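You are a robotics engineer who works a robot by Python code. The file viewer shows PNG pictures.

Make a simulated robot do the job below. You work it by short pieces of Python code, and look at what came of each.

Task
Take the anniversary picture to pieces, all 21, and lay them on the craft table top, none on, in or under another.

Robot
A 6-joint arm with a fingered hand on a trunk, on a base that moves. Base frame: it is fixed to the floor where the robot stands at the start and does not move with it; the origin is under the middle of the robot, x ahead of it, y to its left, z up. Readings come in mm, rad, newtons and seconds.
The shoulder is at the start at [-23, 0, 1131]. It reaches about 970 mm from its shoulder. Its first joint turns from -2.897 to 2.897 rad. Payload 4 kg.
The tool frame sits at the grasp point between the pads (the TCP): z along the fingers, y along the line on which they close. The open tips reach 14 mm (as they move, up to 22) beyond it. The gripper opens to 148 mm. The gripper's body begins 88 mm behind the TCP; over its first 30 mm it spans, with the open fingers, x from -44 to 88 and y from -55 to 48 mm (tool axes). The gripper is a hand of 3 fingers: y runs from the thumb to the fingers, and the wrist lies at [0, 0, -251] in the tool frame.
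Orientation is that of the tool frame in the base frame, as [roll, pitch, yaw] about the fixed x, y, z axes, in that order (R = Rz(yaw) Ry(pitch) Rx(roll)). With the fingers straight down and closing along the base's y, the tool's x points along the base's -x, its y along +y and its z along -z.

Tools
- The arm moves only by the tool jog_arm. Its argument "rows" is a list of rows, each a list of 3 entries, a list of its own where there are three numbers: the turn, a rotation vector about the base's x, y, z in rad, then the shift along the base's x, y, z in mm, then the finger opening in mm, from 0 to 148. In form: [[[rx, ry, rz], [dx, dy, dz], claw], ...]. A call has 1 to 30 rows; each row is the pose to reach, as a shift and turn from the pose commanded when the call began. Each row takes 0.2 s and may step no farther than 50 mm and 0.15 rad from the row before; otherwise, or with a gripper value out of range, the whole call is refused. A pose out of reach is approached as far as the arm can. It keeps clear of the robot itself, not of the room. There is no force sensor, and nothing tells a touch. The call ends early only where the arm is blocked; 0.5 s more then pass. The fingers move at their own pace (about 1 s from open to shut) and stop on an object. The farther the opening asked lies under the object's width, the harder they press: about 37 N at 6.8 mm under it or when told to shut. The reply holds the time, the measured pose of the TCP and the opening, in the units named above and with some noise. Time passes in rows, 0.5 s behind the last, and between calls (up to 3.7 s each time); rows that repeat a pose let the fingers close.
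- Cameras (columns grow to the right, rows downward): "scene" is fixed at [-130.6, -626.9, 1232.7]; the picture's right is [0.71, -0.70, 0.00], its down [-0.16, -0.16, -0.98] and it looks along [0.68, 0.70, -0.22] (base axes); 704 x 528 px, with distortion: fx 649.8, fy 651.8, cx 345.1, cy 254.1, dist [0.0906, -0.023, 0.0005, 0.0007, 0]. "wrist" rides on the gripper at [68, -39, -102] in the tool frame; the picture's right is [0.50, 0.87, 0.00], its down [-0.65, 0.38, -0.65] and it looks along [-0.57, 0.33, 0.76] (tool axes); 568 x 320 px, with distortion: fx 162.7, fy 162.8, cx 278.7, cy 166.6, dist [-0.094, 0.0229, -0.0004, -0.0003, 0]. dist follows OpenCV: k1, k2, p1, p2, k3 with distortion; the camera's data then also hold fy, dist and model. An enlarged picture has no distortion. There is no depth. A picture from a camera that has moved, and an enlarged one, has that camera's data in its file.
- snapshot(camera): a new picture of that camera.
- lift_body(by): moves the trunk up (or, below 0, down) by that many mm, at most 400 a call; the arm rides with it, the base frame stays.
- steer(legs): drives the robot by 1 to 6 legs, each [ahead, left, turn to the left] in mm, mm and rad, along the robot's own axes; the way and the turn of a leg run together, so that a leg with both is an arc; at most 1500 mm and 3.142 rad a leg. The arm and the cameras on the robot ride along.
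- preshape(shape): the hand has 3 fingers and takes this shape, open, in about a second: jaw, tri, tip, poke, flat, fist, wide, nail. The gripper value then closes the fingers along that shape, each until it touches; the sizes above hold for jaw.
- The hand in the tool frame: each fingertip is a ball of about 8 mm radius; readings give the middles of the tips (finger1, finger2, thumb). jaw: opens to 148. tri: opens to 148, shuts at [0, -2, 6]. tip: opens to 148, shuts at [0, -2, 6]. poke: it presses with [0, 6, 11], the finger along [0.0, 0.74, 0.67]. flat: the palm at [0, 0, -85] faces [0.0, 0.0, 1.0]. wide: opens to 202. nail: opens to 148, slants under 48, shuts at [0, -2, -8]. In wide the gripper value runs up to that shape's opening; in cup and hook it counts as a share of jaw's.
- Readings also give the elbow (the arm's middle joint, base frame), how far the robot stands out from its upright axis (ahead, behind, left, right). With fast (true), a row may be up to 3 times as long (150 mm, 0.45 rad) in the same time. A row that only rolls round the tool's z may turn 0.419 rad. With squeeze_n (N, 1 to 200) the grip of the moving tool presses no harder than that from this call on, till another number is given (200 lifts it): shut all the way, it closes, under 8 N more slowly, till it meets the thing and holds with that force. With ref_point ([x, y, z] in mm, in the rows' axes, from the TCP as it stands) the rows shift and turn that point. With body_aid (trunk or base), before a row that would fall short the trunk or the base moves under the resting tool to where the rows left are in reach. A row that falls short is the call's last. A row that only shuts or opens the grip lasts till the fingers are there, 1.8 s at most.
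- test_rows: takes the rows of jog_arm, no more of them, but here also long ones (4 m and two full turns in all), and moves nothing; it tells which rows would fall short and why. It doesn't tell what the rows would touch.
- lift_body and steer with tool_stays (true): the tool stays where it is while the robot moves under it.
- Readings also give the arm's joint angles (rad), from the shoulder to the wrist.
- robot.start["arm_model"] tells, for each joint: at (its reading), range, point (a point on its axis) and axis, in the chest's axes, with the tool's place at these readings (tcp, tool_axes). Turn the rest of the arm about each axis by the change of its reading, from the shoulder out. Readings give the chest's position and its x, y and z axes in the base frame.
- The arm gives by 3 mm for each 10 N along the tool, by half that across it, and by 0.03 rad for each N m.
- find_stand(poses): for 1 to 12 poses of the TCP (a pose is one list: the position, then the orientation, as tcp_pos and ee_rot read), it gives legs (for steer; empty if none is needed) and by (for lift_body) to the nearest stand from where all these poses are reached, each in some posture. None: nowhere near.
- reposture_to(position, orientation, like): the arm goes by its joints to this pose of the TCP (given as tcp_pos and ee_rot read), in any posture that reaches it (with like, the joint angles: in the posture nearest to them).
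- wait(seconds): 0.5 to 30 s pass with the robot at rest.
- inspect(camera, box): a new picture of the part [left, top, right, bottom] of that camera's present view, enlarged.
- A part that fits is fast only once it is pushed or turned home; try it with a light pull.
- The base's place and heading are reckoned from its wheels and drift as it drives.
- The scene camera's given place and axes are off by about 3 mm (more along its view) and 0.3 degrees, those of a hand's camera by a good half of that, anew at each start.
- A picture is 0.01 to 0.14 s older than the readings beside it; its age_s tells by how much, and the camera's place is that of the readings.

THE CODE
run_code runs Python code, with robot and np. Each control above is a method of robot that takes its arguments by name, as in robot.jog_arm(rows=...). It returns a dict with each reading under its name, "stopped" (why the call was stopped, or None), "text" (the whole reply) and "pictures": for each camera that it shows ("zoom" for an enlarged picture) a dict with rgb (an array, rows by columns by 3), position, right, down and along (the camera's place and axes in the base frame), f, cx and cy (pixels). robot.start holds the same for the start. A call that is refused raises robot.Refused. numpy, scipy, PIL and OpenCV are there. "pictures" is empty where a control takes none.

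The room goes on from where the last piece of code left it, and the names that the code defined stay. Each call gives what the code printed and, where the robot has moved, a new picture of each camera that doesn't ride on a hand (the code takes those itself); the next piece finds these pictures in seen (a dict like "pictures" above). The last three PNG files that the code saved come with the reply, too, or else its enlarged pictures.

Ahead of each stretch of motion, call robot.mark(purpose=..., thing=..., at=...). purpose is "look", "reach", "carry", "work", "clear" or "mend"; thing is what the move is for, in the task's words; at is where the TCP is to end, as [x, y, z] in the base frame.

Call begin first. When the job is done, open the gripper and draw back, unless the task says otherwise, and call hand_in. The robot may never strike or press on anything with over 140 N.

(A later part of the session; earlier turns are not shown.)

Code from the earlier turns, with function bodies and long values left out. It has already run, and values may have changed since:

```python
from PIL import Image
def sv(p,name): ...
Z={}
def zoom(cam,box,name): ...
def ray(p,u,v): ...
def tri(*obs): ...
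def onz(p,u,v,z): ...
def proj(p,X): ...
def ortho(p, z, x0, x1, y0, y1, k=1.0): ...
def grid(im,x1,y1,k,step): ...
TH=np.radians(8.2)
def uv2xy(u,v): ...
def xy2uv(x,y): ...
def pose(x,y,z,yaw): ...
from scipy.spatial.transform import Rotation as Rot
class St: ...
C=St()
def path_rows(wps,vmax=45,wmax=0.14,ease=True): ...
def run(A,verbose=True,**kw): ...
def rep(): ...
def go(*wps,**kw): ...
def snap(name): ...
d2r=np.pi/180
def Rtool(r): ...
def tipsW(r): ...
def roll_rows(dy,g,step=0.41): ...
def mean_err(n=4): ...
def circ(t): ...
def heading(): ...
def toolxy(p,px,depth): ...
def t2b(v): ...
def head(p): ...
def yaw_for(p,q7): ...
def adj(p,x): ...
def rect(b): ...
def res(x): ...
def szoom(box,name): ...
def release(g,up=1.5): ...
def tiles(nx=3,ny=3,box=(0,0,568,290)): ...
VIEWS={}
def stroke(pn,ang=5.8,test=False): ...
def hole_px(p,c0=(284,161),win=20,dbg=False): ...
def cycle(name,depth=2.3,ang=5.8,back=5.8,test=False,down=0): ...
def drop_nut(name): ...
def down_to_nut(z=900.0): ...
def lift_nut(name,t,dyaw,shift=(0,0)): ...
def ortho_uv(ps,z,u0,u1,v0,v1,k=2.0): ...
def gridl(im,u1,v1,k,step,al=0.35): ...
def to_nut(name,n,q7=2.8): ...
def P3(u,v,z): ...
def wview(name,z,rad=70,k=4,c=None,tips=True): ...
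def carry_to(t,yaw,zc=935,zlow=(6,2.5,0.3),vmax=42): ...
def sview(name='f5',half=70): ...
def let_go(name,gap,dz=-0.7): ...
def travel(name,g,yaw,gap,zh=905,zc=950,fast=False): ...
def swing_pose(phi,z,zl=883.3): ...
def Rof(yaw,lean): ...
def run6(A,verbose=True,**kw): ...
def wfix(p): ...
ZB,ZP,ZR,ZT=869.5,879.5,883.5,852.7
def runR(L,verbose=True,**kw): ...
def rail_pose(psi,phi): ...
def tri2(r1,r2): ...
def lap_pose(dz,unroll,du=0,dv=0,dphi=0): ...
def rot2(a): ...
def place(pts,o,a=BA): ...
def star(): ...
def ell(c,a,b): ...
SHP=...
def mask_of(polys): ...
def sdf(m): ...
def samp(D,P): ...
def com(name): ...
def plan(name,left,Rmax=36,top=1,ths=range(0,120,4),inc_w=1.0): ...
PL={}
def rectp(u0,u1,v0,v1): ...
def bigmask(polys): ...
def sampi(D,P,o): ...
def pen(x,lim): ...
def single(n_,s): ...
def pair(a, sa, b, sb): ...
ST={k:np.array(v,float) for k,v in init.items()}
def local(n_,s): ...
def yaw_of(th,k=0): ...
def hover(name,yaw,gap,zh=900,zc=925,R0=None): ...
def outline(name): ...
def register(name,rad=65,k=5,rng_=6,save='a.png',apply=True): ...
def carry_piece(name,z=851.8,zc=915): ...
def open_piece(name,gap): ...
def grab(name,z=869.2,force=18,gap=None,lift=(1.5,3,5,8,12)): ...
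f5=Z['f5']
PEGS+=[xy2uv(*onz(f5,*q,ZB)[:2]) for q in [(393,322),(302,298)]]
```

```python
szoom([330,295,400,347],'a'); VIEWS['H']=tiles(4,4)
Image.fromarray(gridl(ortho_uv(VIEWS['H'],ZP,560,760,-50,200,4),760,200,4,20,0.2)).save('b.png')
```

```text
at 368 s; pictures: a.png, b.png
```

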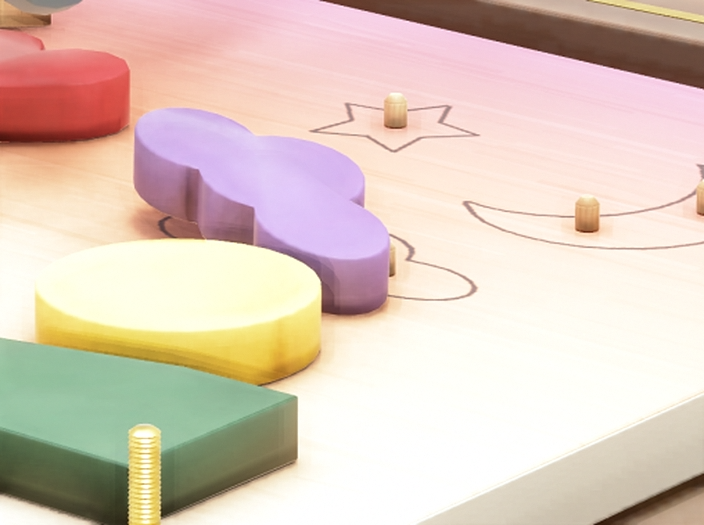

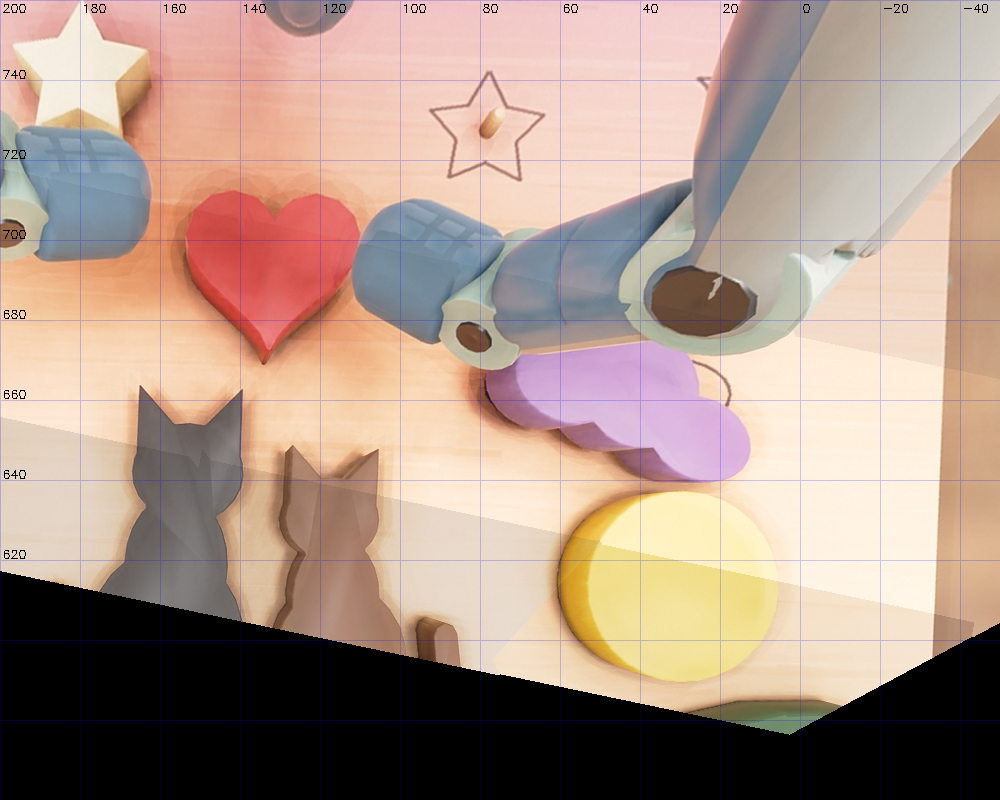

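```python
def grab(name,z=869.2,force=18,gap=None,lift=(1.5,3,5,8,12),hold=3):
    g=P3(*(PL[name]['C']+C.reg),z); y=C.yaw; gp=C.g if gap is None else gap
    robot.mark(purpose='reach',thing=name,at=g.tolist())
    p=C.p.copy()
    run([[*(0.25*p+0.75*g)[:2],p[2]-5,y,gp],[g[0],g[1],z+15,y,gp],[g[0],g[1],z+6,y,gp],[g[0],g[1],z+1.5,y,gp],[*g,y,gp]])
    zoom('wrist',[190,80,370,215],'wa')
    tz=[round(float(t[2]),1) for t in tipsW(C.last)]; print('tips z',tz)
    assert max(tz)<880.0, 'a finger stands on something'
    run([[*g,y,0]]*hold,squeeze_n=force)
    print('tips',[(xy2uv(*t[:2]).round(1),round(float(t[2]),1)) for t in tipsW(C.last)])
    robot.mark(purpose='work',thing=name,at=(g+[0,0,lift[-1]]).tolist())
    run([[g[0],g[1],z+k,y,0] for k in lift])
    C.gz=z
    zoom('wrist',[190,80,370,215],'wb'); sview(half=55)
def carry_piece(name,z=851.8,zc=915,force=7):
    s=ST[name]; t=P3(s[0],s[1],z); yaw=C.yaw+s[2]; g0=C.last['finger_gap']
    robot.mark(purpose='carry',thing=name,at=t.tolist())
    p=C.p.copy(); y=C.yaw; d=np.r_[t[:2]-p[:2],0]; L=np.linalg.norm(d); d/=L
    A=path_rows([(p[0],p[1],903,y,0),(p[0]+d[0]*30,p[1]+d[1]*30,zc,y+0.08*(yaw-y),0),(t[0]-d[0]*20,t[1]-d[1]*20,zc-8,y+0.95*(yaw-y),0),(t[0],t[1],z+28,yaw,0),(t[0],t[1],z+6,yaw,0)],vmax=42)
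    run(np.vstack([A]+[[t[0],t[1],z+k,yaw,0] for k in (2,0)]),squeeze_n=force)
    print('tips z',[round(float(q[2]),1) for q in tipsW(C.last)])
    zoom('wrist',[190,80,370,215],'wb'); sview(half=55)
    assert C.last['finger_gap']>g0-6, 'lost it'
grab('heart',z=869.2,force=16)
```

```text
t 369.7 cmd [674.2 234.7 869.2] err [ 1.7 -0.6 -0.9] rot err [-0.001 -0.002  0.004] gap 50.0 49.6 tips [[27.9, 16.6, -7.5], [-29.1, 16.1, -6.9], [0.2, -32.7, -6.9]] q7 -0.585
tips z [875.9, 875.2, 875.2]
t 371.2 cmd [674.2 234.7 869.2] err [ 1.5 -0.6 -0.7] rot err [-0.001 -0.002  0.004] gap 0.0 36.5 tips [[23.4, 14.1, -8.4], [-11.5, 7.7, -7.9], [0.3, -33.5, -7.4]] q7 -0.585
tips [(array([694.1, 161.4]), 877.0), (array([715.9, 133.4]), 876.4), (array([679.7, 110.5]), 875.9)]
t 372.7 cmd [674.2 234.7 881.2] err [ 1.  -0.8 -0.1] rot err [-0.001 -0.002  0.004] gap 0.0 35.8 tips [[20.9, 12.3, -9.5], [-10.2, 6.6, -7.4], [-0.2, -29.4, -8.2]] q7 -0.586
at 373 s; pictures: scene, wa.png, wb.png, f5.png
```

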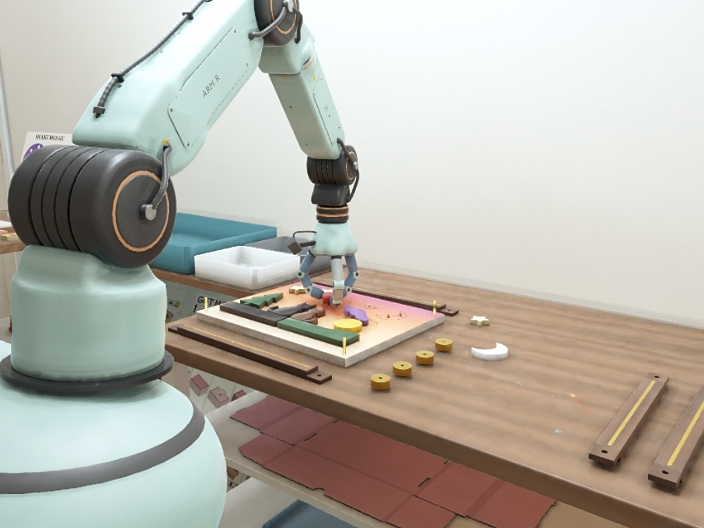

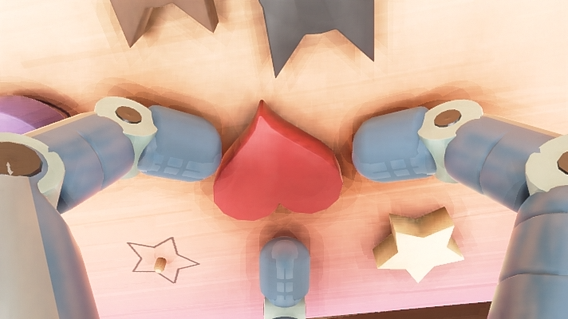

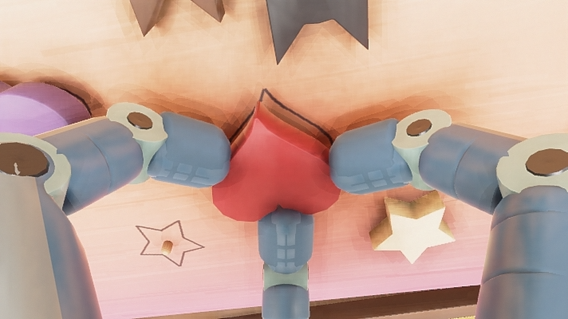

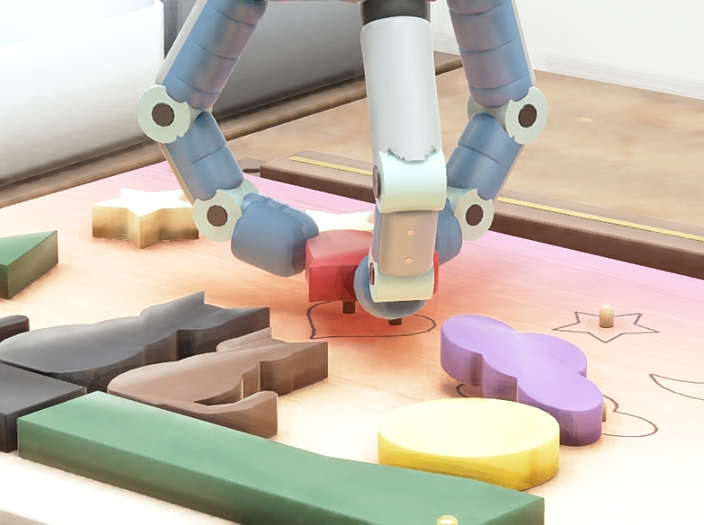

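```python
zoom('wrist',[235,120,325,190],'wa'); szoom([312,283,357,317],'a')
```

```text
at 373 s; pictures: wa.png, a.png
```

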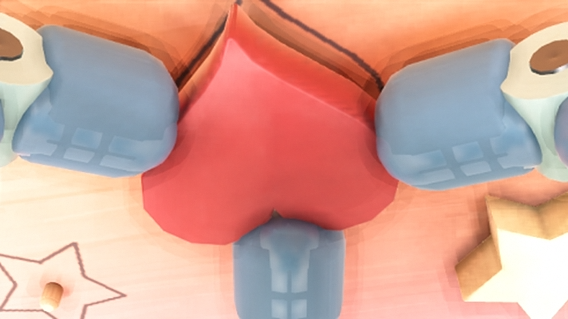

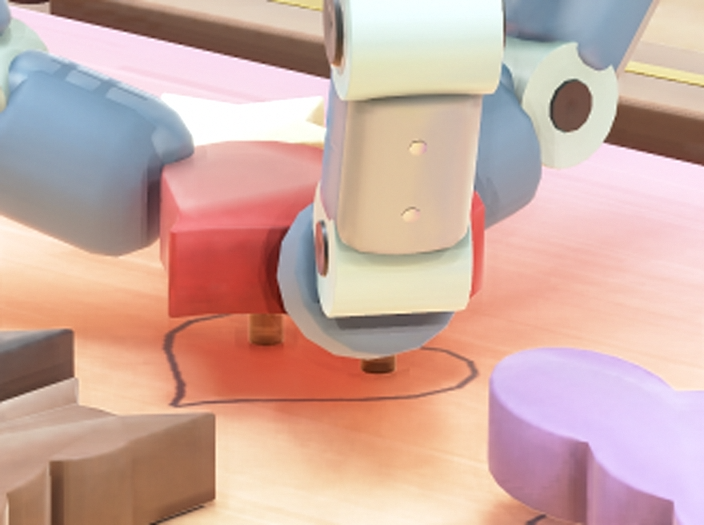

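```python
PEGS+=[xy2uv(*onz(Z['a'],*q,ZB)[:2]) for q in [(265,341),(378,368)]]; print(PEGS[-2:])
def carry_piece(name,z=851.8,zc=904,force=7):
    s=ST[name]; t=P3(s[0],s[1],z); yaw=C.yaw+s[2]; g0=C.last['finger_gap']
    robot.mark(purpose='carry',thing=name,at=t.tolist())
    p=C.p.copy(); y=C.yaw; d=np.r_[t[:2]-p[:2],0]; L=np.linalg.norm(d); d/=L
    A=path_rows([(p[0],p[1],zc-8,y,0),(p[0]+d[0]*25,p[1]+d[1]*25,zc,y+0.05*(yaw-y),0),(t[0]-d[0]*25,t[1]-d[1]*25,zc-6,y+0.95*(yaw-y),0),(t[0],t[1],z+26,yaw,0),(t[0],t[1],z+6,yaw,0)],vmax=40)
    run(np.vstack([A]+[[t[0],t[1],z+k,yaw,0] for k in (2,0)]),squeeze_n=force)
    print('tips z',[round(float(q[2]),1) for q in tipsW(C.last)])
    zoom('wrist',[190,80,370,215],'wb'); sview(half=55)
    assert C.last['finger_gap']>g0-6, 'lost it'
carry_piece('heart',z=852.6)
open_piece('heart',48)
PL['middle star']=plan('middle star',['middle star','left star','black cat','tree'],ths=range(0,36,2)); print(PL['middle star'])
hover('middle star',yaw_of(PL['middle star']['th']),37)
register('middle star',rad=55,k=5)
```

```text
[array([698.02195202, 142.05599348]), array([697.7875828 , 124.31103183])]
t 375.8 cmd [ 604.9 -118.   852.6] err [ 2.3 -0.3 -0.2] rot err [-0.001 -0.002  0.001] gap 0.0 36.1 tips [[22.1, 13.5, -9.4], [-9.9, 5.6, -8.7], [-0.3, -29.5, -8.4]] q7 -1.395
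tips z [861.9, 861.1, 860.8]
{'name': 'middle star', 'cost': np.float64(26.5), 'th': 22, 'C': array([735.5, 186.4]), 'R': array([19., 18., 20.]), 'Ra': np.float64(24.5), 'inc': array([14., 17., 13.]), 'clr': np.float64(10.9), 'own': np.float64(3.1), 'marg': np.float64(3.4)}
t 381.5 cmd [701.4 289.4 900. ] err [ 1.4 -0.4 -2.1] rot err [ 0.006  0.001 -0.002] gap 37.0 37.4 tips [[22.8, 12.5, -8.3], [-23.7, 12.9, -7.8], [-0.5, -26.7, -7.8]] q7 -1.094
register middle star 20.8 2.0 0.5
at 381 s; pictures: scene, wb.png, f5.png, a.png
```

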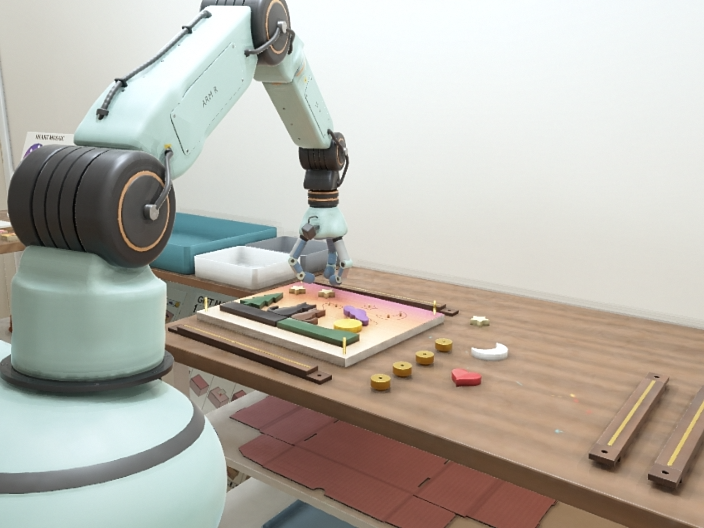

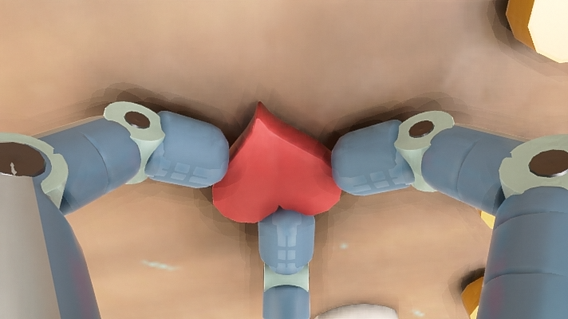

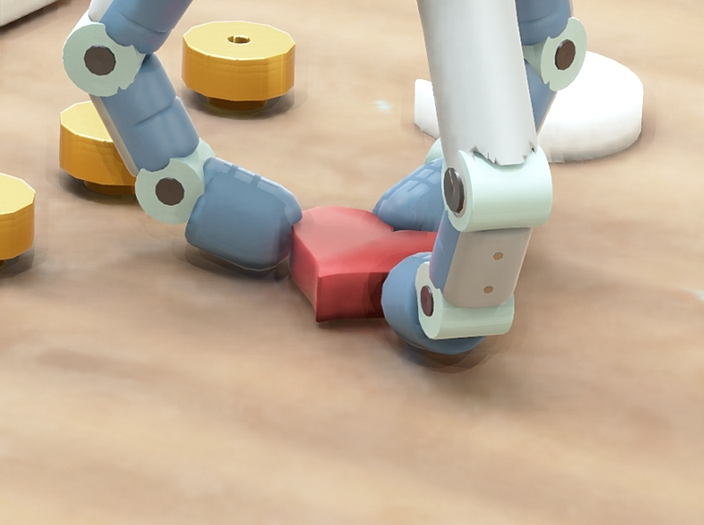

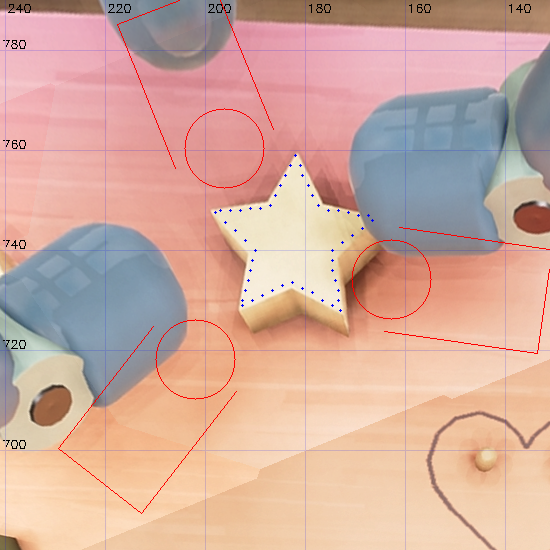

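```python
def notch_plan(name,center,phi):
    d=np.array([np.cos(phi*d2r),np.sin(phi*d2r)]); PL[name]=dict(name=name,th=phi%120,C=np.array(center)-8.0*d,Ra=30.5)
notch_plan('middle star',(740,182),33.7)
def grab(name,z=869.2,force=18,gap=None,lift=(1.5,3,5,8,12),hold=4,yaw=None):
    g=P3(*(PL[name]['C']+C.reg),z); y0=C.yaw; y=y0 if yaw is None else yaw; gp=C.g if gap is None else gap
    robot.mark(purpose='reach',thing=name,at=g.tolist())
    p=C.p.copy(); big=abs(y-y0)>0.02 or gp!=C.g or np.linalg.norm((g-p)[:2])>5
    pre=[[*(0.6*p+0.4*g)[:2],p[2]-2,y0+0.4*(y-y0),gp],[*(0.1*p+0.9*g)[:2],p[2]-6,y0+0.9*(y-y0),gp],[g[0],g[1],z+19,y,gp]] if big else [[*(0.25*p+0.75*g)[:2],p[2]-5,y,gp]]
    run(pre+[[g[0],g[1],z+14,y,gp],[g[0],g[1],z+6,y,gp],[g[0],g[1],z+1.5,y,gp],[*g,y,gp]])
    zoom('wrist',[190,80,370,215],'wa')
    tz=[round(float(t[2]),1) for t in tipsW(C.last)]; print('tips z',tz)
    assert max(tz)<880.0, 'a finger stands on something'
    run([[*g,y,0]]*hold,squeeze_n=force)
    print('tips',[(xy2uv(*t[:2]).round(1),round(float(t[2]),1)) for t in tipsW(C.last)])
    robot.mark(purpose='work',thing=name,at=(g+[0,0,lift[-1]]).tolist())
    run([[g[0],g[1],z+k,y,0] for k in lift])
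    zoom('wrist',[190,80,370,215],'wb'); sview(half=45)
grab('middle star',z=869.4,force=16,gap=45,yaw=yaw_of(33.7))
```

```text
t 383.1 cmd [702.4 281.1 869.4] err [ 1.4 -1.1 -0.9] rot err [-0.003 -0.003  0.002] gap 45.0 46.2 tips [[26.0, 15.1, -7.5], [-26.0, 15.0, -8.4], [0.2, -31.3, -7.9]] q7 -1.321
tips z [876.1, 876.9, 876.3]
t 385.7 cmd [702.4 281.1 869.4] err [-0.1  0.2 -1.8] rot err [-0.003 -0.003  0.002] gap 0.0 15.5 tips [[10.0, 4.6, -8.8], [-21.9, 11.2, -7.2], [-0.5, -12.6, -8.8]] q7 -1.319
tips [(array([725. , 182.2]), 876.4), (array([756.4, 190.9]), 874.8), (array([736.6, 165.7]), 876.4)]
t 387.1 cmd [702.4 281.1 881.4] err [-0.5 -1.2 -0.5] rot err [-0.003 -0.003  0.004] gap 0.0 15.5 tips [[9.6, 3.3, -8.9], [-21.9, 11.2, -7.2], [0.1, -12.5, -9.7]] q7 -1.321
at 387 s; pictures: scene, wa.png, wb.png, f5.png
```

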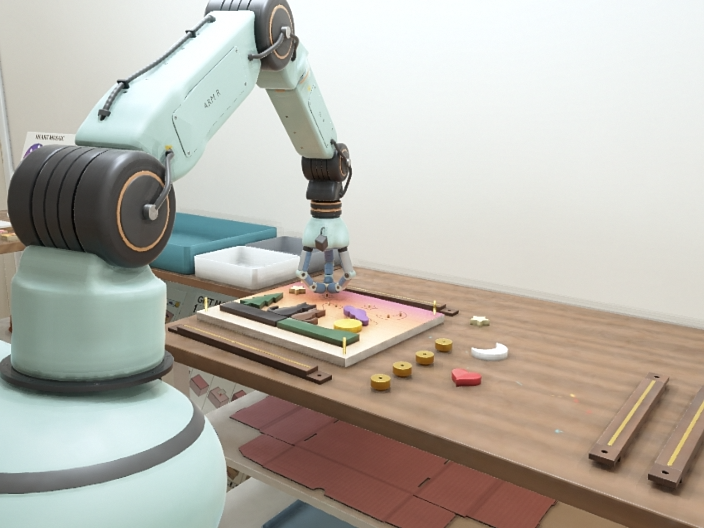

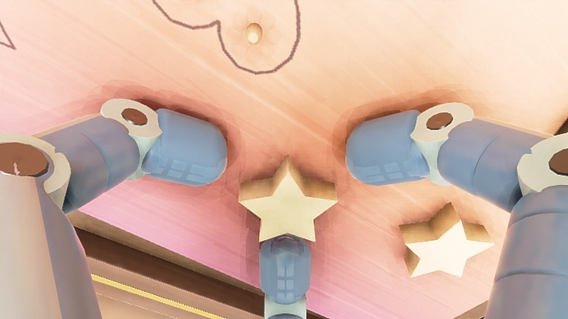

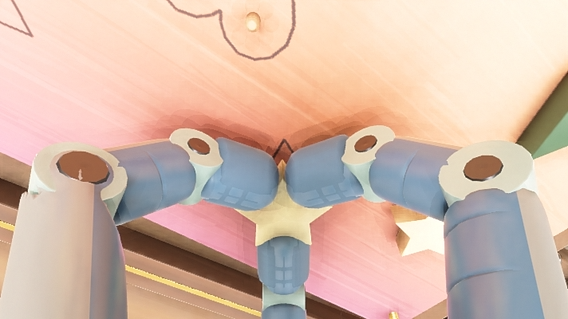

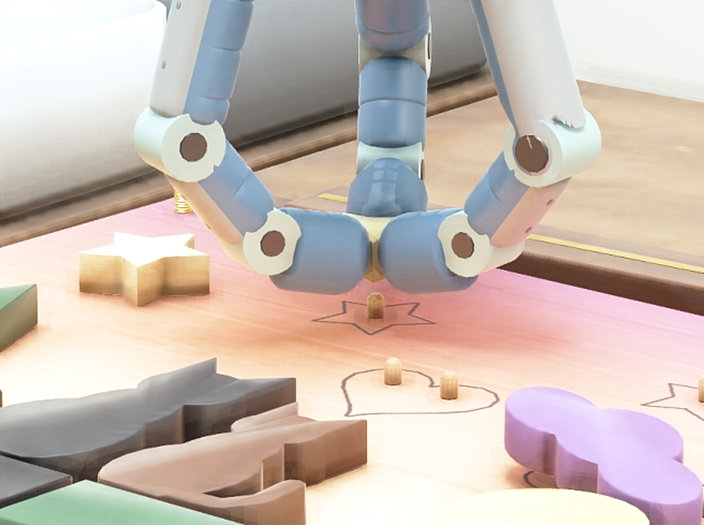

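```python
PEGS+=[np.array([741.5,182.5])]
carry_piece('middle star',z=851.9,zc=906)
open_piece('middle star',42)
notch_plan('left star',(724,243),249.7); ST['left star']=np.array([803,-165,0.])
hover('left star',yaw_of(9.7),45)
register('left star',rad=62,k=5)
```

```text
t 389.8 cmd [734.5  -5.5 851.9] err [ 1.9  0.2 -1.7] rot err [0.003 0.001 0.001] gap 0.0 15.6 tips [[10.1, 5.1, -7.7], [-20.9, 12.0, -9.4], [-0.1, -11.8, -8.6]] q7 -1.864
tips z [857.9, 859.6, 858.8]
t 394.1 cmd [683.6 351.6 900. ] err [-0.9  0.9 -0.1] rot err [0.004 0.    0.001] gap 45.0 46.7 tips [[26.0, 15.2, -7.3], [-26.0, 15.3, -7.9], [-0.5, -29.6, -7.5]] q7 -0.77
register left star 19.7 3.5 0.5
at 394 s; pictures: scene, wb.png, f5.png, a.png
```

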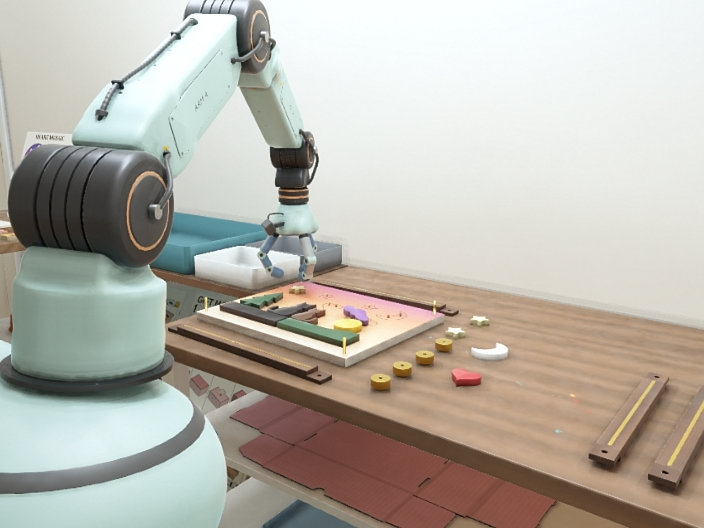

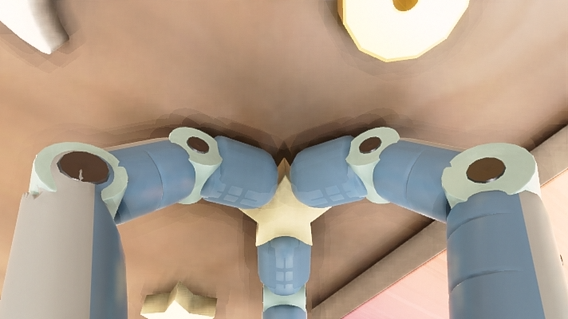

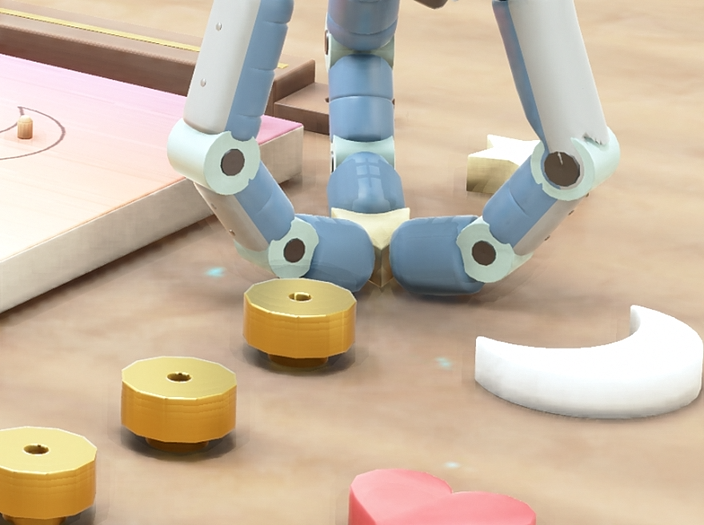

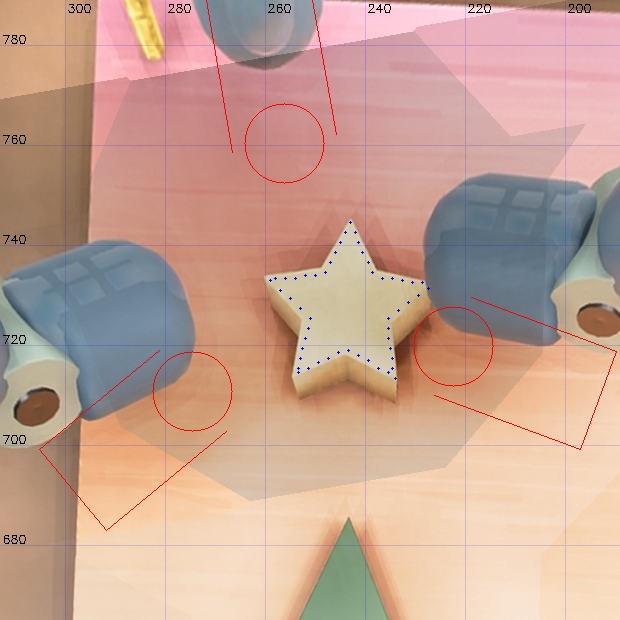

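```python
grab('left star',z=869.4,force=16)
```

```text
t 395.3 cmd [687.  352.6 869.4] err [ 0.3  0.2 -1. ] rot err [0.002 0.    0.001] gap 45.0 46.7 tips [[26.0, 15.2, -7.3], [-26.0, 15.3, -7.9], [-0.5, -29.6, -7.5]] q7 -0.773
tips z [875.7, 876.3, 875.9]
t 398.3 cmd [687.  352.6 869.4] err [0.6 2.2 0.6] rot err [0.004 0.    0.001] gap 0.0 27.3 tips [[10.3, 5.0, -8.7], [-6.5, 3.0, -9.1], [-0.1, -27.3, -7.3]] q7 -0.771
tips [(array([723.3, 261.4]), 878.7), (array([738.3, 253.7]), 879.1), (array([721.8, 227.5]), 877.4)]
t 399.7 cmd [687.  352.6 881.4] err [ 1.3 -0.6 -2.1] rot err [0.002 0.002 0.001] gap 0.0 27.3 tips [[8.3, 5.3, -8.9], [-6.5, 3.0, -9.1], [-0.1, -27.3, -7.3]] q7 -0.777
at 400 s; pictures: scene, wa.png, wb.png, f5.png
```

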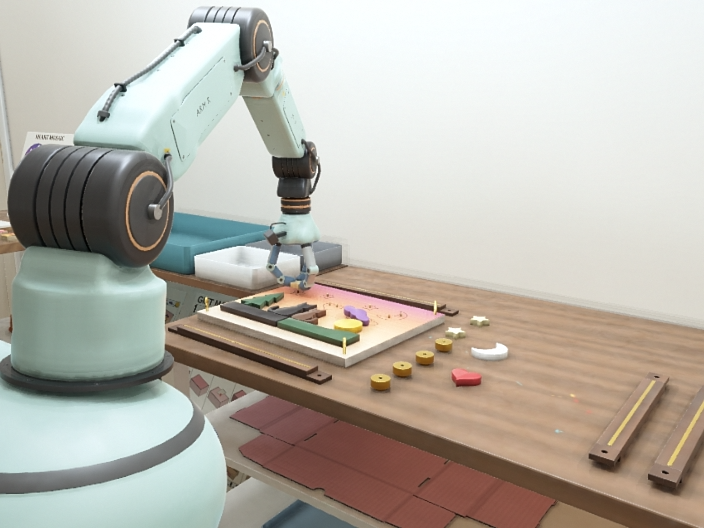

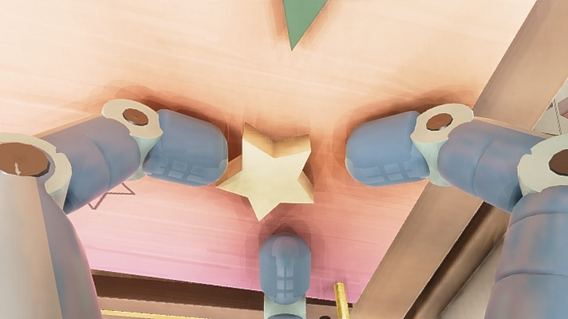

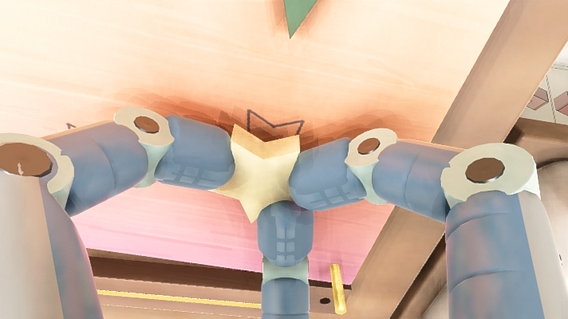

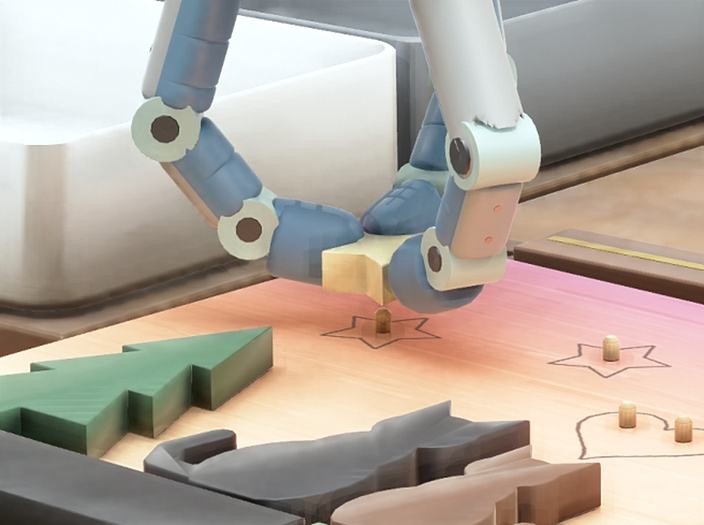

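```python
PEGS+=[np.array([727,241.])]
carry_piece('left star',z=851.9,zc=906)
open_piece('left star',44)
PL['green strip']=dict(name='green strip',th=-2.3,C=np.array([550.0,70.0]),Ra=37)
hover('green strip',yaw_of(-2.3),58,zh=904)
register('green strip',rad=95,k=4)
```

```text
t 402.9 cmd [818.3 -48.8 851.9] err [-0.2  0.9 -0.6] rot err [0.002 0.    0.001] gap 0.0 28.4 tips [[8.7, 4.2, -9.4], [-6.4, 3.0, -9.2], [0.4, -28.9, -8.0]] q7 -1.496
tips z [860.7, 860.5, 859.3]
t 406.8 cmd [534.4 147.7 904. ] err [-1.  -0.4  0.8] rot err [-0.004  0.003  0.004] gap 58.0 57.5 tips [[32.3, 18.8, -1.3], [-31.4, 18.9, -2.6], [-0.1, -36.2, -2.1]] q7 -0.813
register green strip 20.6 1.0 -0.5
at 407 s; pictures: scene, wb.png, f5.png, a.png
```

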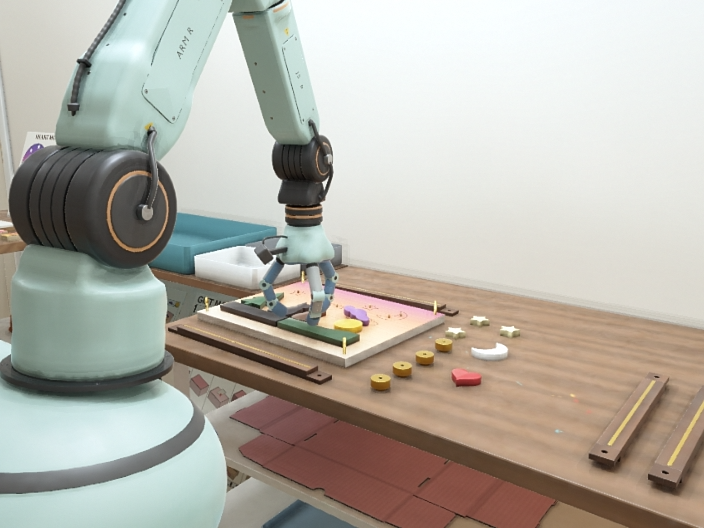

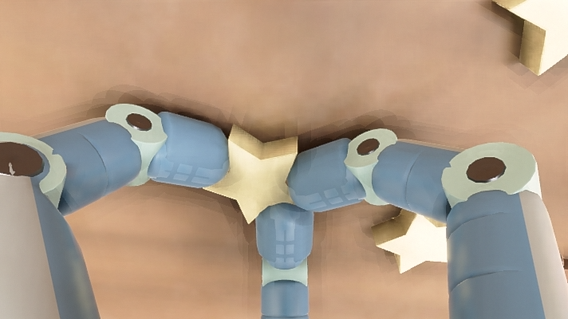

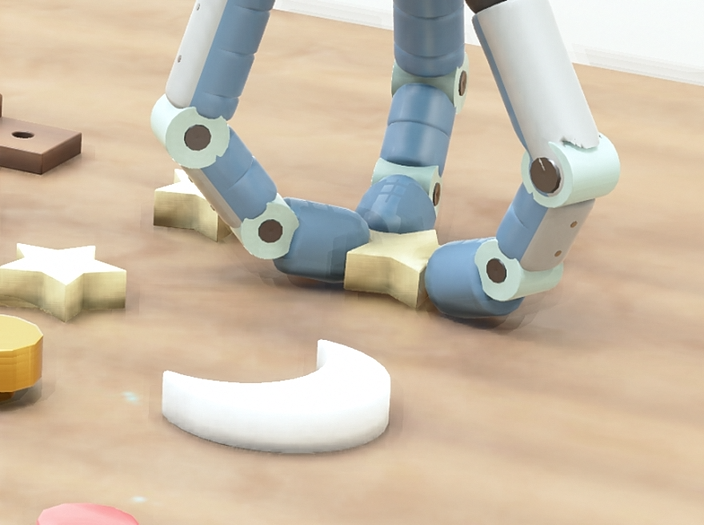

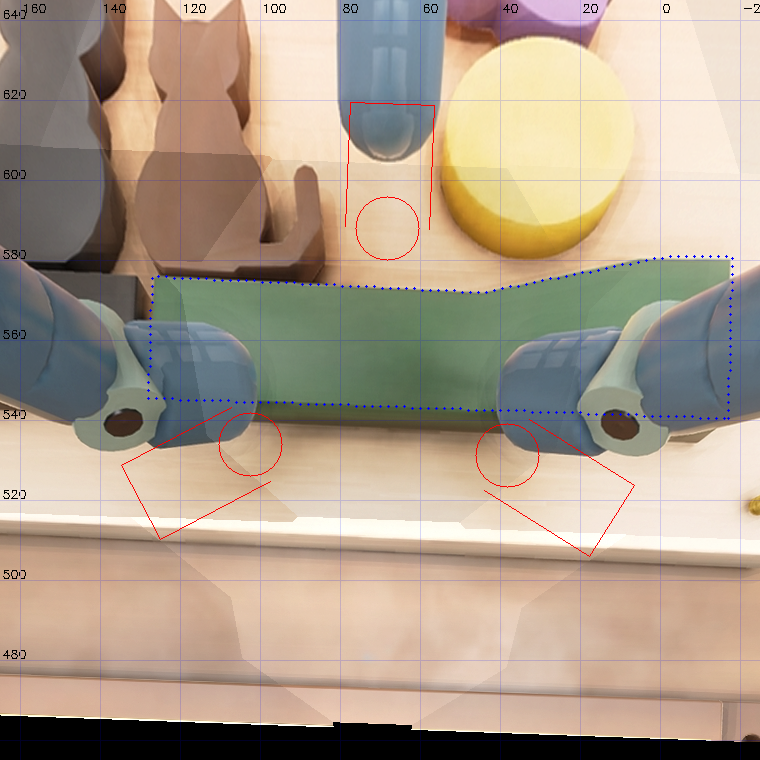

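```python
g=P3(550.7,69.5,873.5); y=C.yaw
robot.mark(purpose='reach',thing='green strip',at=[g[0],g[1],868])
run([[g[0],g[1],z,y,58] for z in (898,887,878,874.5,872.5)])
print([round(float(t[2]),1) for t in tipsW(C.last)])
run([[g[0],g[1],871,y,58]])
print([round(float(t[2]),1) for t in tipsW(C.last)])
sview('a',40); zoom('wrist',[190,80,370,215],'wa')
```

```text
t 408.1 cmd [535.2 147.3 872.5] err [ 0.7 -1.2  1.4] rot err [-0.004  0.003  0.006] gap 58.0 57.4 tips [[32.3, 18.8, -1.3], [-31.4, 18.9, -2.6], [-0.8, -36.2, -3.4]] q7 -0.813
[875.2, 876.7, 877.2]
t 408.5 cmd [535.2 147.3 871. ] err [ 0.7 -1.2  2.8] rot err [-0.004  0.003  0.006] gap 58.0 57.5 tips [[32.3, 18.8, -1.3], [-31.4, 18.9, -2.6], [-0.8, -36.2, -3.4]] q7 -0.813
[875.1, 876.6, 877.1]
at 409 s; pictures: scene, a.png, wa.png
```

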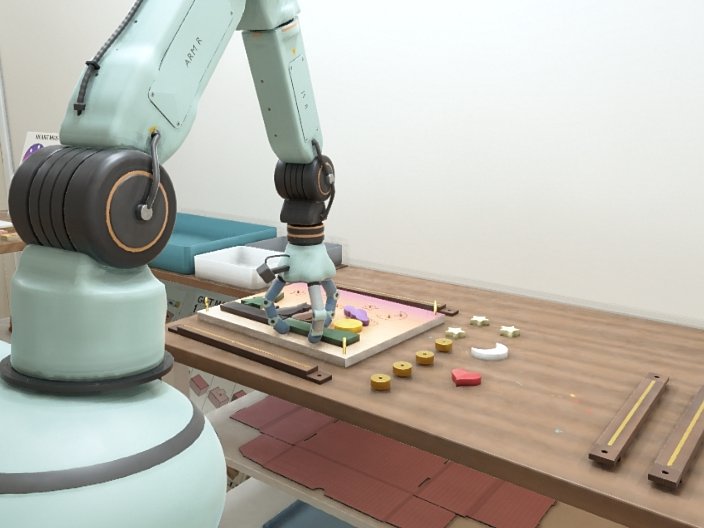

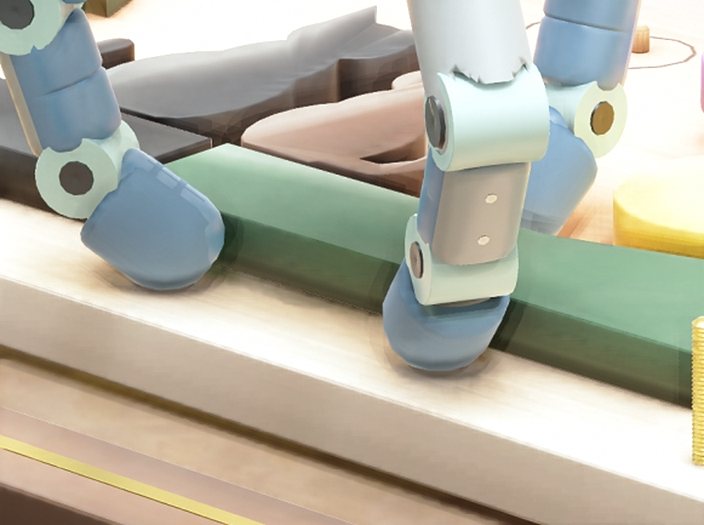

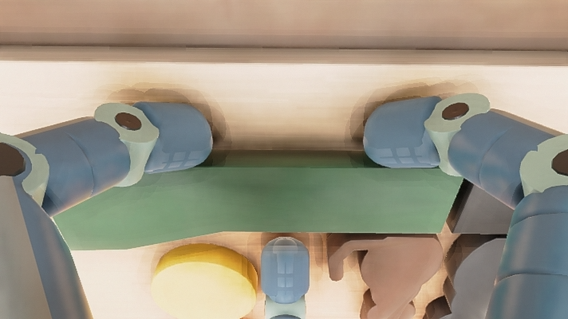

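```python
run([[g[0],g[1],870.5,y,53],[g[0],g[1],868.5,y,48],[g[0],g[1],868.2,y,48]])
print([(xy2uv(*t[:2]).round(1),round(float(t[2]),1)) for t in tipsW(C.last)])
run([[g[0],g[1],868.2,y,0]]*3,squeeze_n=14)
print([(xy2uv(*t[:2]).round(1),round(float(t[2]),1)) for t in tipsW(C.last)])
zoom('wrist',[190,80,370,215],'wa')
robot.mark(purpose='work',thing='green strip',at=[g[0],g[1],880])
run([[g[0],g[1],z,y,0] for z in (870.5,872.5,874.5,876)])
print([(xy2uv(*t[:2]).round(1),round(float(t[2]),1)) for t in tipsW(C.last)])
sview('a',55); zoom('wrist',[190,80,370,215],'wb')
```

```text
t 409.8 cmd [535.2 147.3 868.2] err [-1.3 -1.  -0.5] rot err [0.001 0.    0.003] gap 48.0 39.7 tips [[24.2, 12.8, -8.2], [-24.6, 14.1, -7.9], [0.8, -30.5, -8.3]] q7 -0.81
[(array([535.6,  92.4]), 875.9), (array([577.6,  67.5]), 875.6), (array([532.4,  43.3]), 876.0)]
t 410.8 cmd [535.2 147.3 868.2] err [-2.8 -1.1 -0.9] rot err [ 0.001 -0.003  0.   ] gap 0.0 37.9 tips [[20.9, 9.4, -10.6], [-23.4, 14.2, -8.5], [0.6, -27.9, -7.9]] q7 -0.808
[(array([535.2,  87.9]), 878.0), (array([575.2,  68.3]), 875.7), (array([532.4,  45.5]), 875.2)]
t 412.0 cmd [535.2 147.3 876. ] err [-0.9 -0.5 -1.5] rot err [-0.004 -0.004  0.001] gap 0.0 36.6 tips [[18.7, 6.9, -12.0], [-24.8, 13.8, -8.7], [-0.3, -27.3, -8.3]] q7 -0.819
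[(array([537.7,  84.8]), 886.6), (array([578.1,  67.5]), 883.2), (array([535.5,  45.8]), 882.7)]
at 412 s; pictures: scene, wa.png, a.png, wb.png
```

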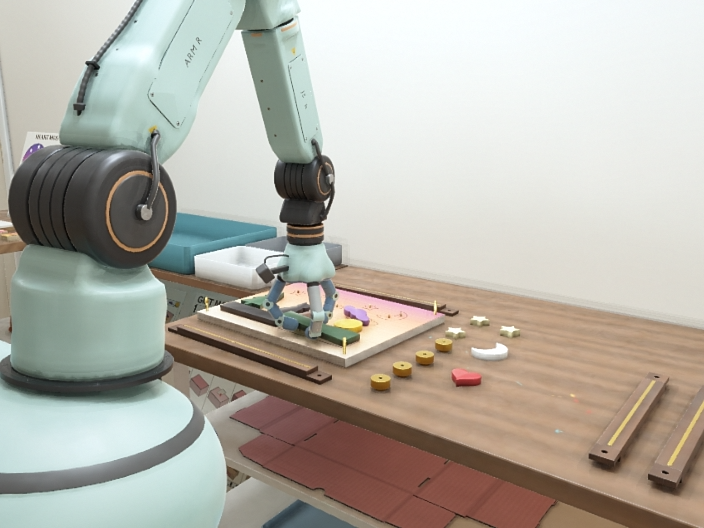

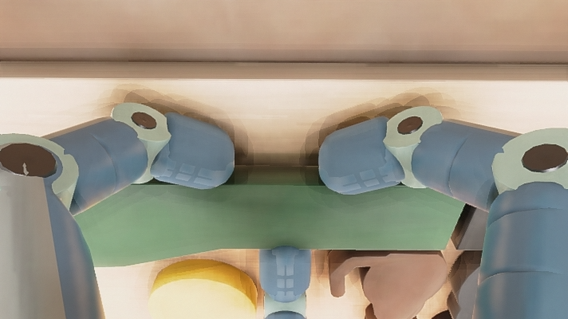

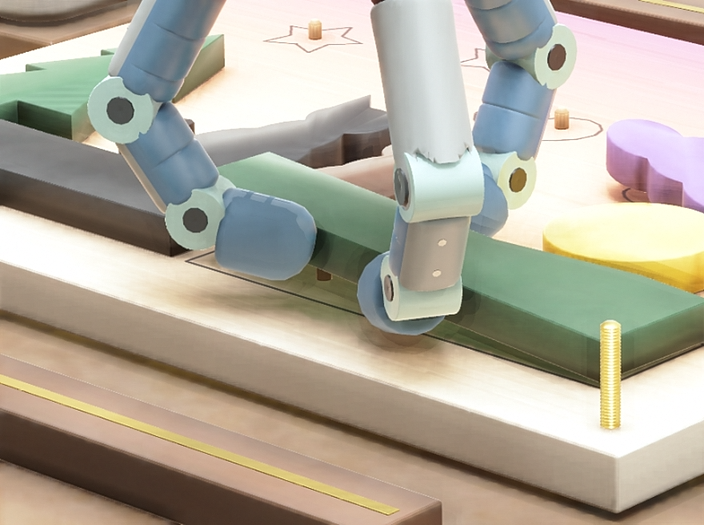

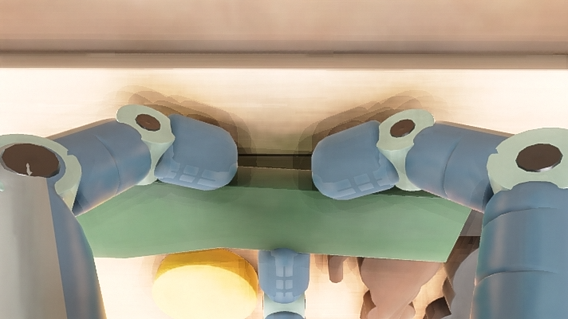

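```python
UAX=np.array([np.cos(TH),np.sin(TH),0]); C.R=Rof(C.yaw,0); R0=C.R; G0=C.p.copy(); PC=G0+[0,0,6]
def tl(a,dz):
    R1=Rot.from_rotvec(-UAX*a*d2r); return (PC+R1.apply(G0-PC)+[0,0,dz],R1*R0,0)
runR([tl(1.5,1),tl(3.5,3),tl(5,6),tl(5.5,10)],squeeze_n=10)
print([(xy2uv(*t[:2]).round(1),round(float(t[2]),1)) for t in tipsW(C.last)])
sview('a',55); zoom('wrist',[190,80,370,215],'wb')
```

```text
t 413.0 cmd [535.2 146.8 886. ] err [0.6 0.4 0.1] rot [ 0.001 -0.001  0.004] gap 0 36.4 tips [[20.0, 7.0, -11.5], [-26.0, 14.7, -9.3], [0.0, -25.2, -8.8]] q [-0.215, 0.412, 0.0, 2.175, -0.274, 0.463, -0.548]
[(array([538.1,  86.8]), 896.0), (array([581.1,  68.8]), 895.5), (array([537.9,  48.9]), 896.9)]
at 413 s; pictures: scene, a.png, wb.png
```

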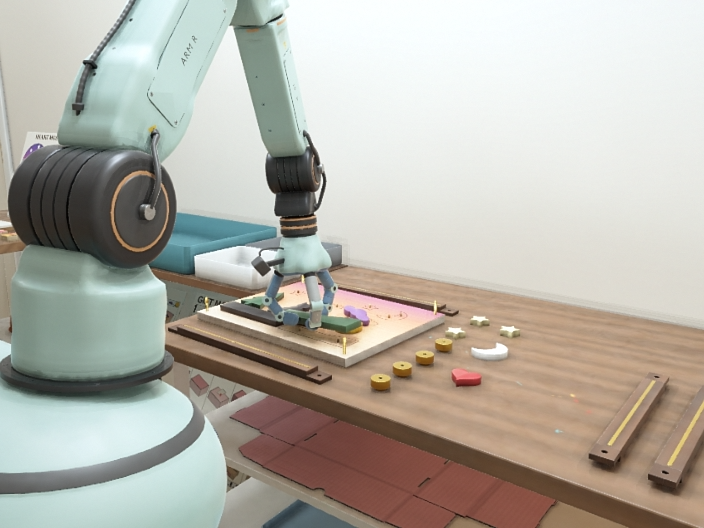

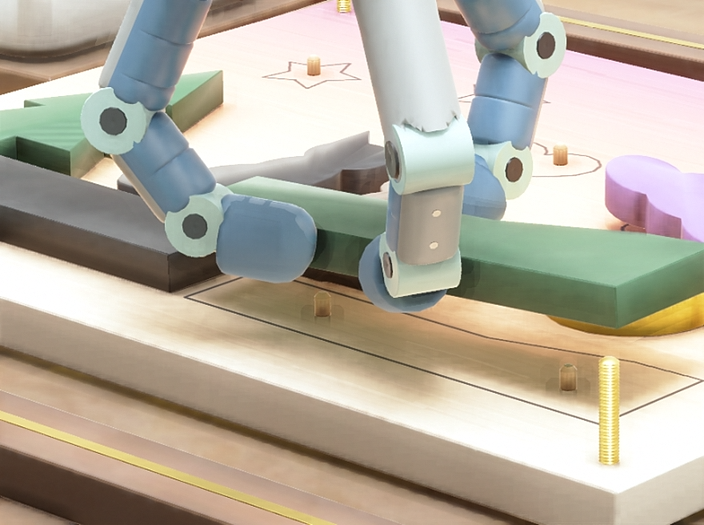

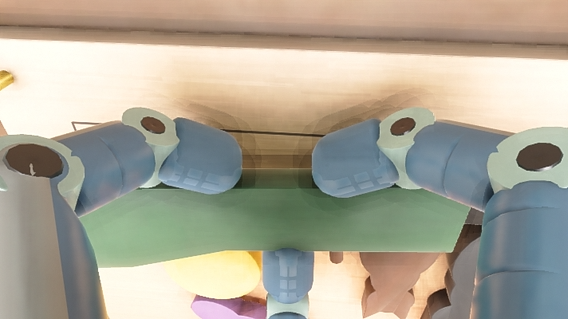

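```python
PEGS+=[xy2uv(*onz(Z['a'],*q,868)[:2]) for q in [(322,315),(569,387)]]; print(PEGS[-2:])
def carry_tilted(name,t,dyaw,Rbase,zc=915,force=6):
    g0=C.last['finger_gap']; robot.mark(purpose='carry',thing=name,at=t.tolist())
    p=C.p.copy(); ysave=C.yaw; C.yaw=0; d=np.r_[t[:2]-p[:2],0]; d/=np.linalg.norm(d); z=t[2]
    A=path_rows([(p[0],p[1],zc-6,0,0),(p[0]+d[0]*25,p[1]+d[1]*25,zc,0.04*dyaw,0),(t[0]-d[0]*25,t[1]-d[1]*25,zc-12,0.97*dyaw,0),(t[0],t[1],z+28,dyaw,0),(t[0],t[1],z+6,dyaw,0)],vmax=38,wmax=0.13)
    A=np.vstack([A]+[[t[0],t[1],z+k,dyaw,0] for k in (2,0)])
    runR([(a[:3],Rot.from_rotvec([0,0,a[3]])*Rbase,0) for a in A],squeeze_n=force); C.yaw=ysave+dyaw
    print('tips z',[round(float(q[2]),1) for q in tipsW(C.last)])
    zoom('wrist',[150,50,410,230],'wb'); sview(half=80)
    assert C.last['finger_gap']>g0-6, 'lost it'
carry_tilted('green strip',P3(648,-332,850.9),(-90+2.3)*d2r,tl(4.4,0)[1])
```

```text
[array([558.7344599 ,  92.75618935]), array([555.99004352,   8.18010108])]
t 416.7 cmd [ 688.7 -236.2  850.9] err [ 0.6 -1.  -1. ] rot [ 0.002 -0.004  0.001] gap 0 38.0 tips [[19.9, 8.8, -11.0], [-25.4, 15.1, -7.8], [0.0, -25.8, -7.4]] q [0.588, 0.881, 0.0, 1.328, 0.035, 0.888, -0.089]
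tips z [859.6, 857.7, 858.9]
at 417 s; pictures: scene, wb.png, f5.png
```

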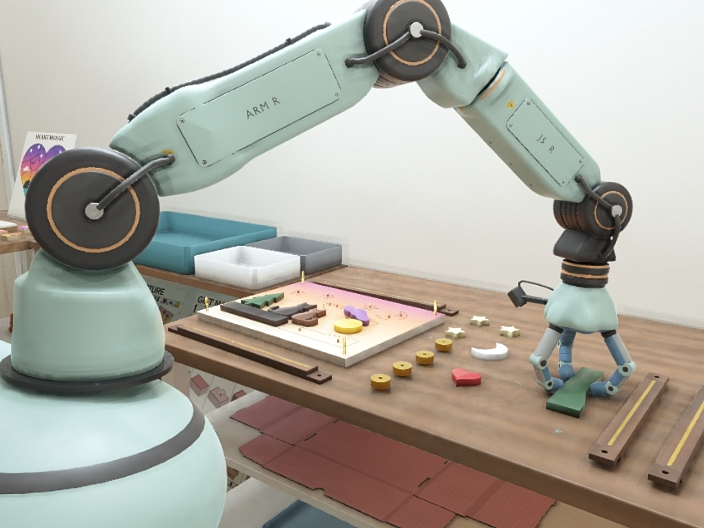

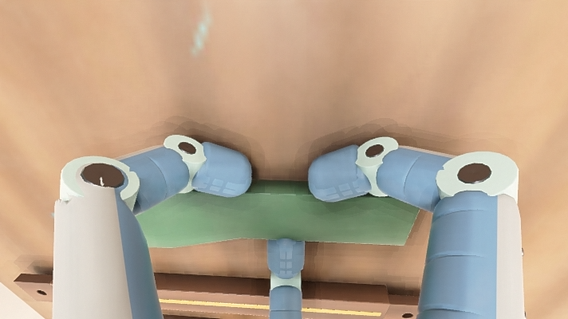

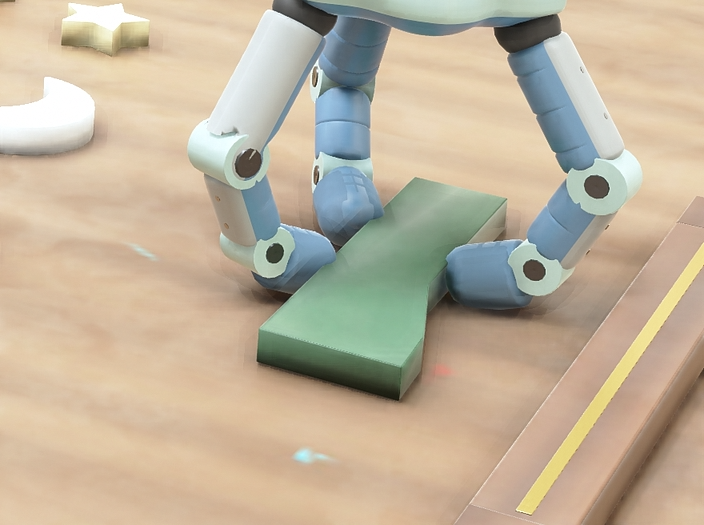

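```python
CLOUD0=[P.copy() for P in SHP['cloud']]
SHP['cloud']=[(P-[665,40])@rot2(-17*d2r).T+[657,43] for P in CLOUD0]
SHP['pegs']=[ell(q-[1.5,0],2.5,2.5) for q in PEGS]
LEFT=['sun','cloud','black strip','tree','brown cat','black cat','pegs']
for r_ in plan('sun',LEFT,Rmax=40,top=3): print(r_)
PL['sun']=plan('sun',LEFT,Rmax=40)
th=PL['sun']['th']; y_s=min([yaw_of(th,k) for k in (-2,-1,0)],key=lambda a:abs(a-95*d2r)); print(np.degrees(y_s),np.degrees(C.yaw))
robot.mark(purpose='clear',thing='green strip',at=[C.p[0],C.p[1],885])
R0=C.R
runR([(C.p+[0,0,1.5],R0,44),(C.p+[0,0,4],R0,52)],verbose=False)
hover('sun',y_s,57,zh=906,R0=R0)
register('sun',rad=75,k=5)
```

```text
{'name': 'sun', 'cost': np.float64(12.7), 'th': 64, 'C': array([611.,  31.]), 'R': array([31. , 31. , 31.5]), 'Ra': np.float64(36.0), 'inc': array([3., 3., 4.]), 'clr': np.float64(6.1), 'own': np.float64(3.8), 'marg': np.float64(15.5)}
{'name': 'sun', 'cost': np.float64(13.4), 'th': 60, 'C': array([611.,  31.]), 'R': array([31. , 31. , 31.5]), 'Ra': np.float64(36.0), 'inc': array([4., 1., 4.]), 'clr': np.float64(7.4), 'own': np.float64(3.7), 'marg': np.float64(15.5)}
{'name': 'sun', 'cost': np.float64(16.3), 'th': 56, 'C': array([609.5,  31. ]), 'R': array([32. , 29.5, 32. ]), 'Ra': np.float64(36.5), 'inc': array([4., 3., 5.]), 'clr': np.float64(5.2), 'own': np.float64(3.5), 'marg': np.float64(14.5)}
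102.19999999999999 68.19999999999997
t 420.3 cmd [600.3 117.8 906. ] err [ 2.9  0.6 -0.7] rot [-0.003 -0.002 -0.003] gap 57.0 55.3 tips [[31.0, 17.8, -2.8], [-31.4, 18.0, -3.1], [0.3, -35.4, -2.8]] q [-0.054, 0.447, 0.0, 1.99, -0.019, 0.576, 0.003]
register sun 27.1 -0.5 -1.0
at 420 s; pictures: scene, a.png
```

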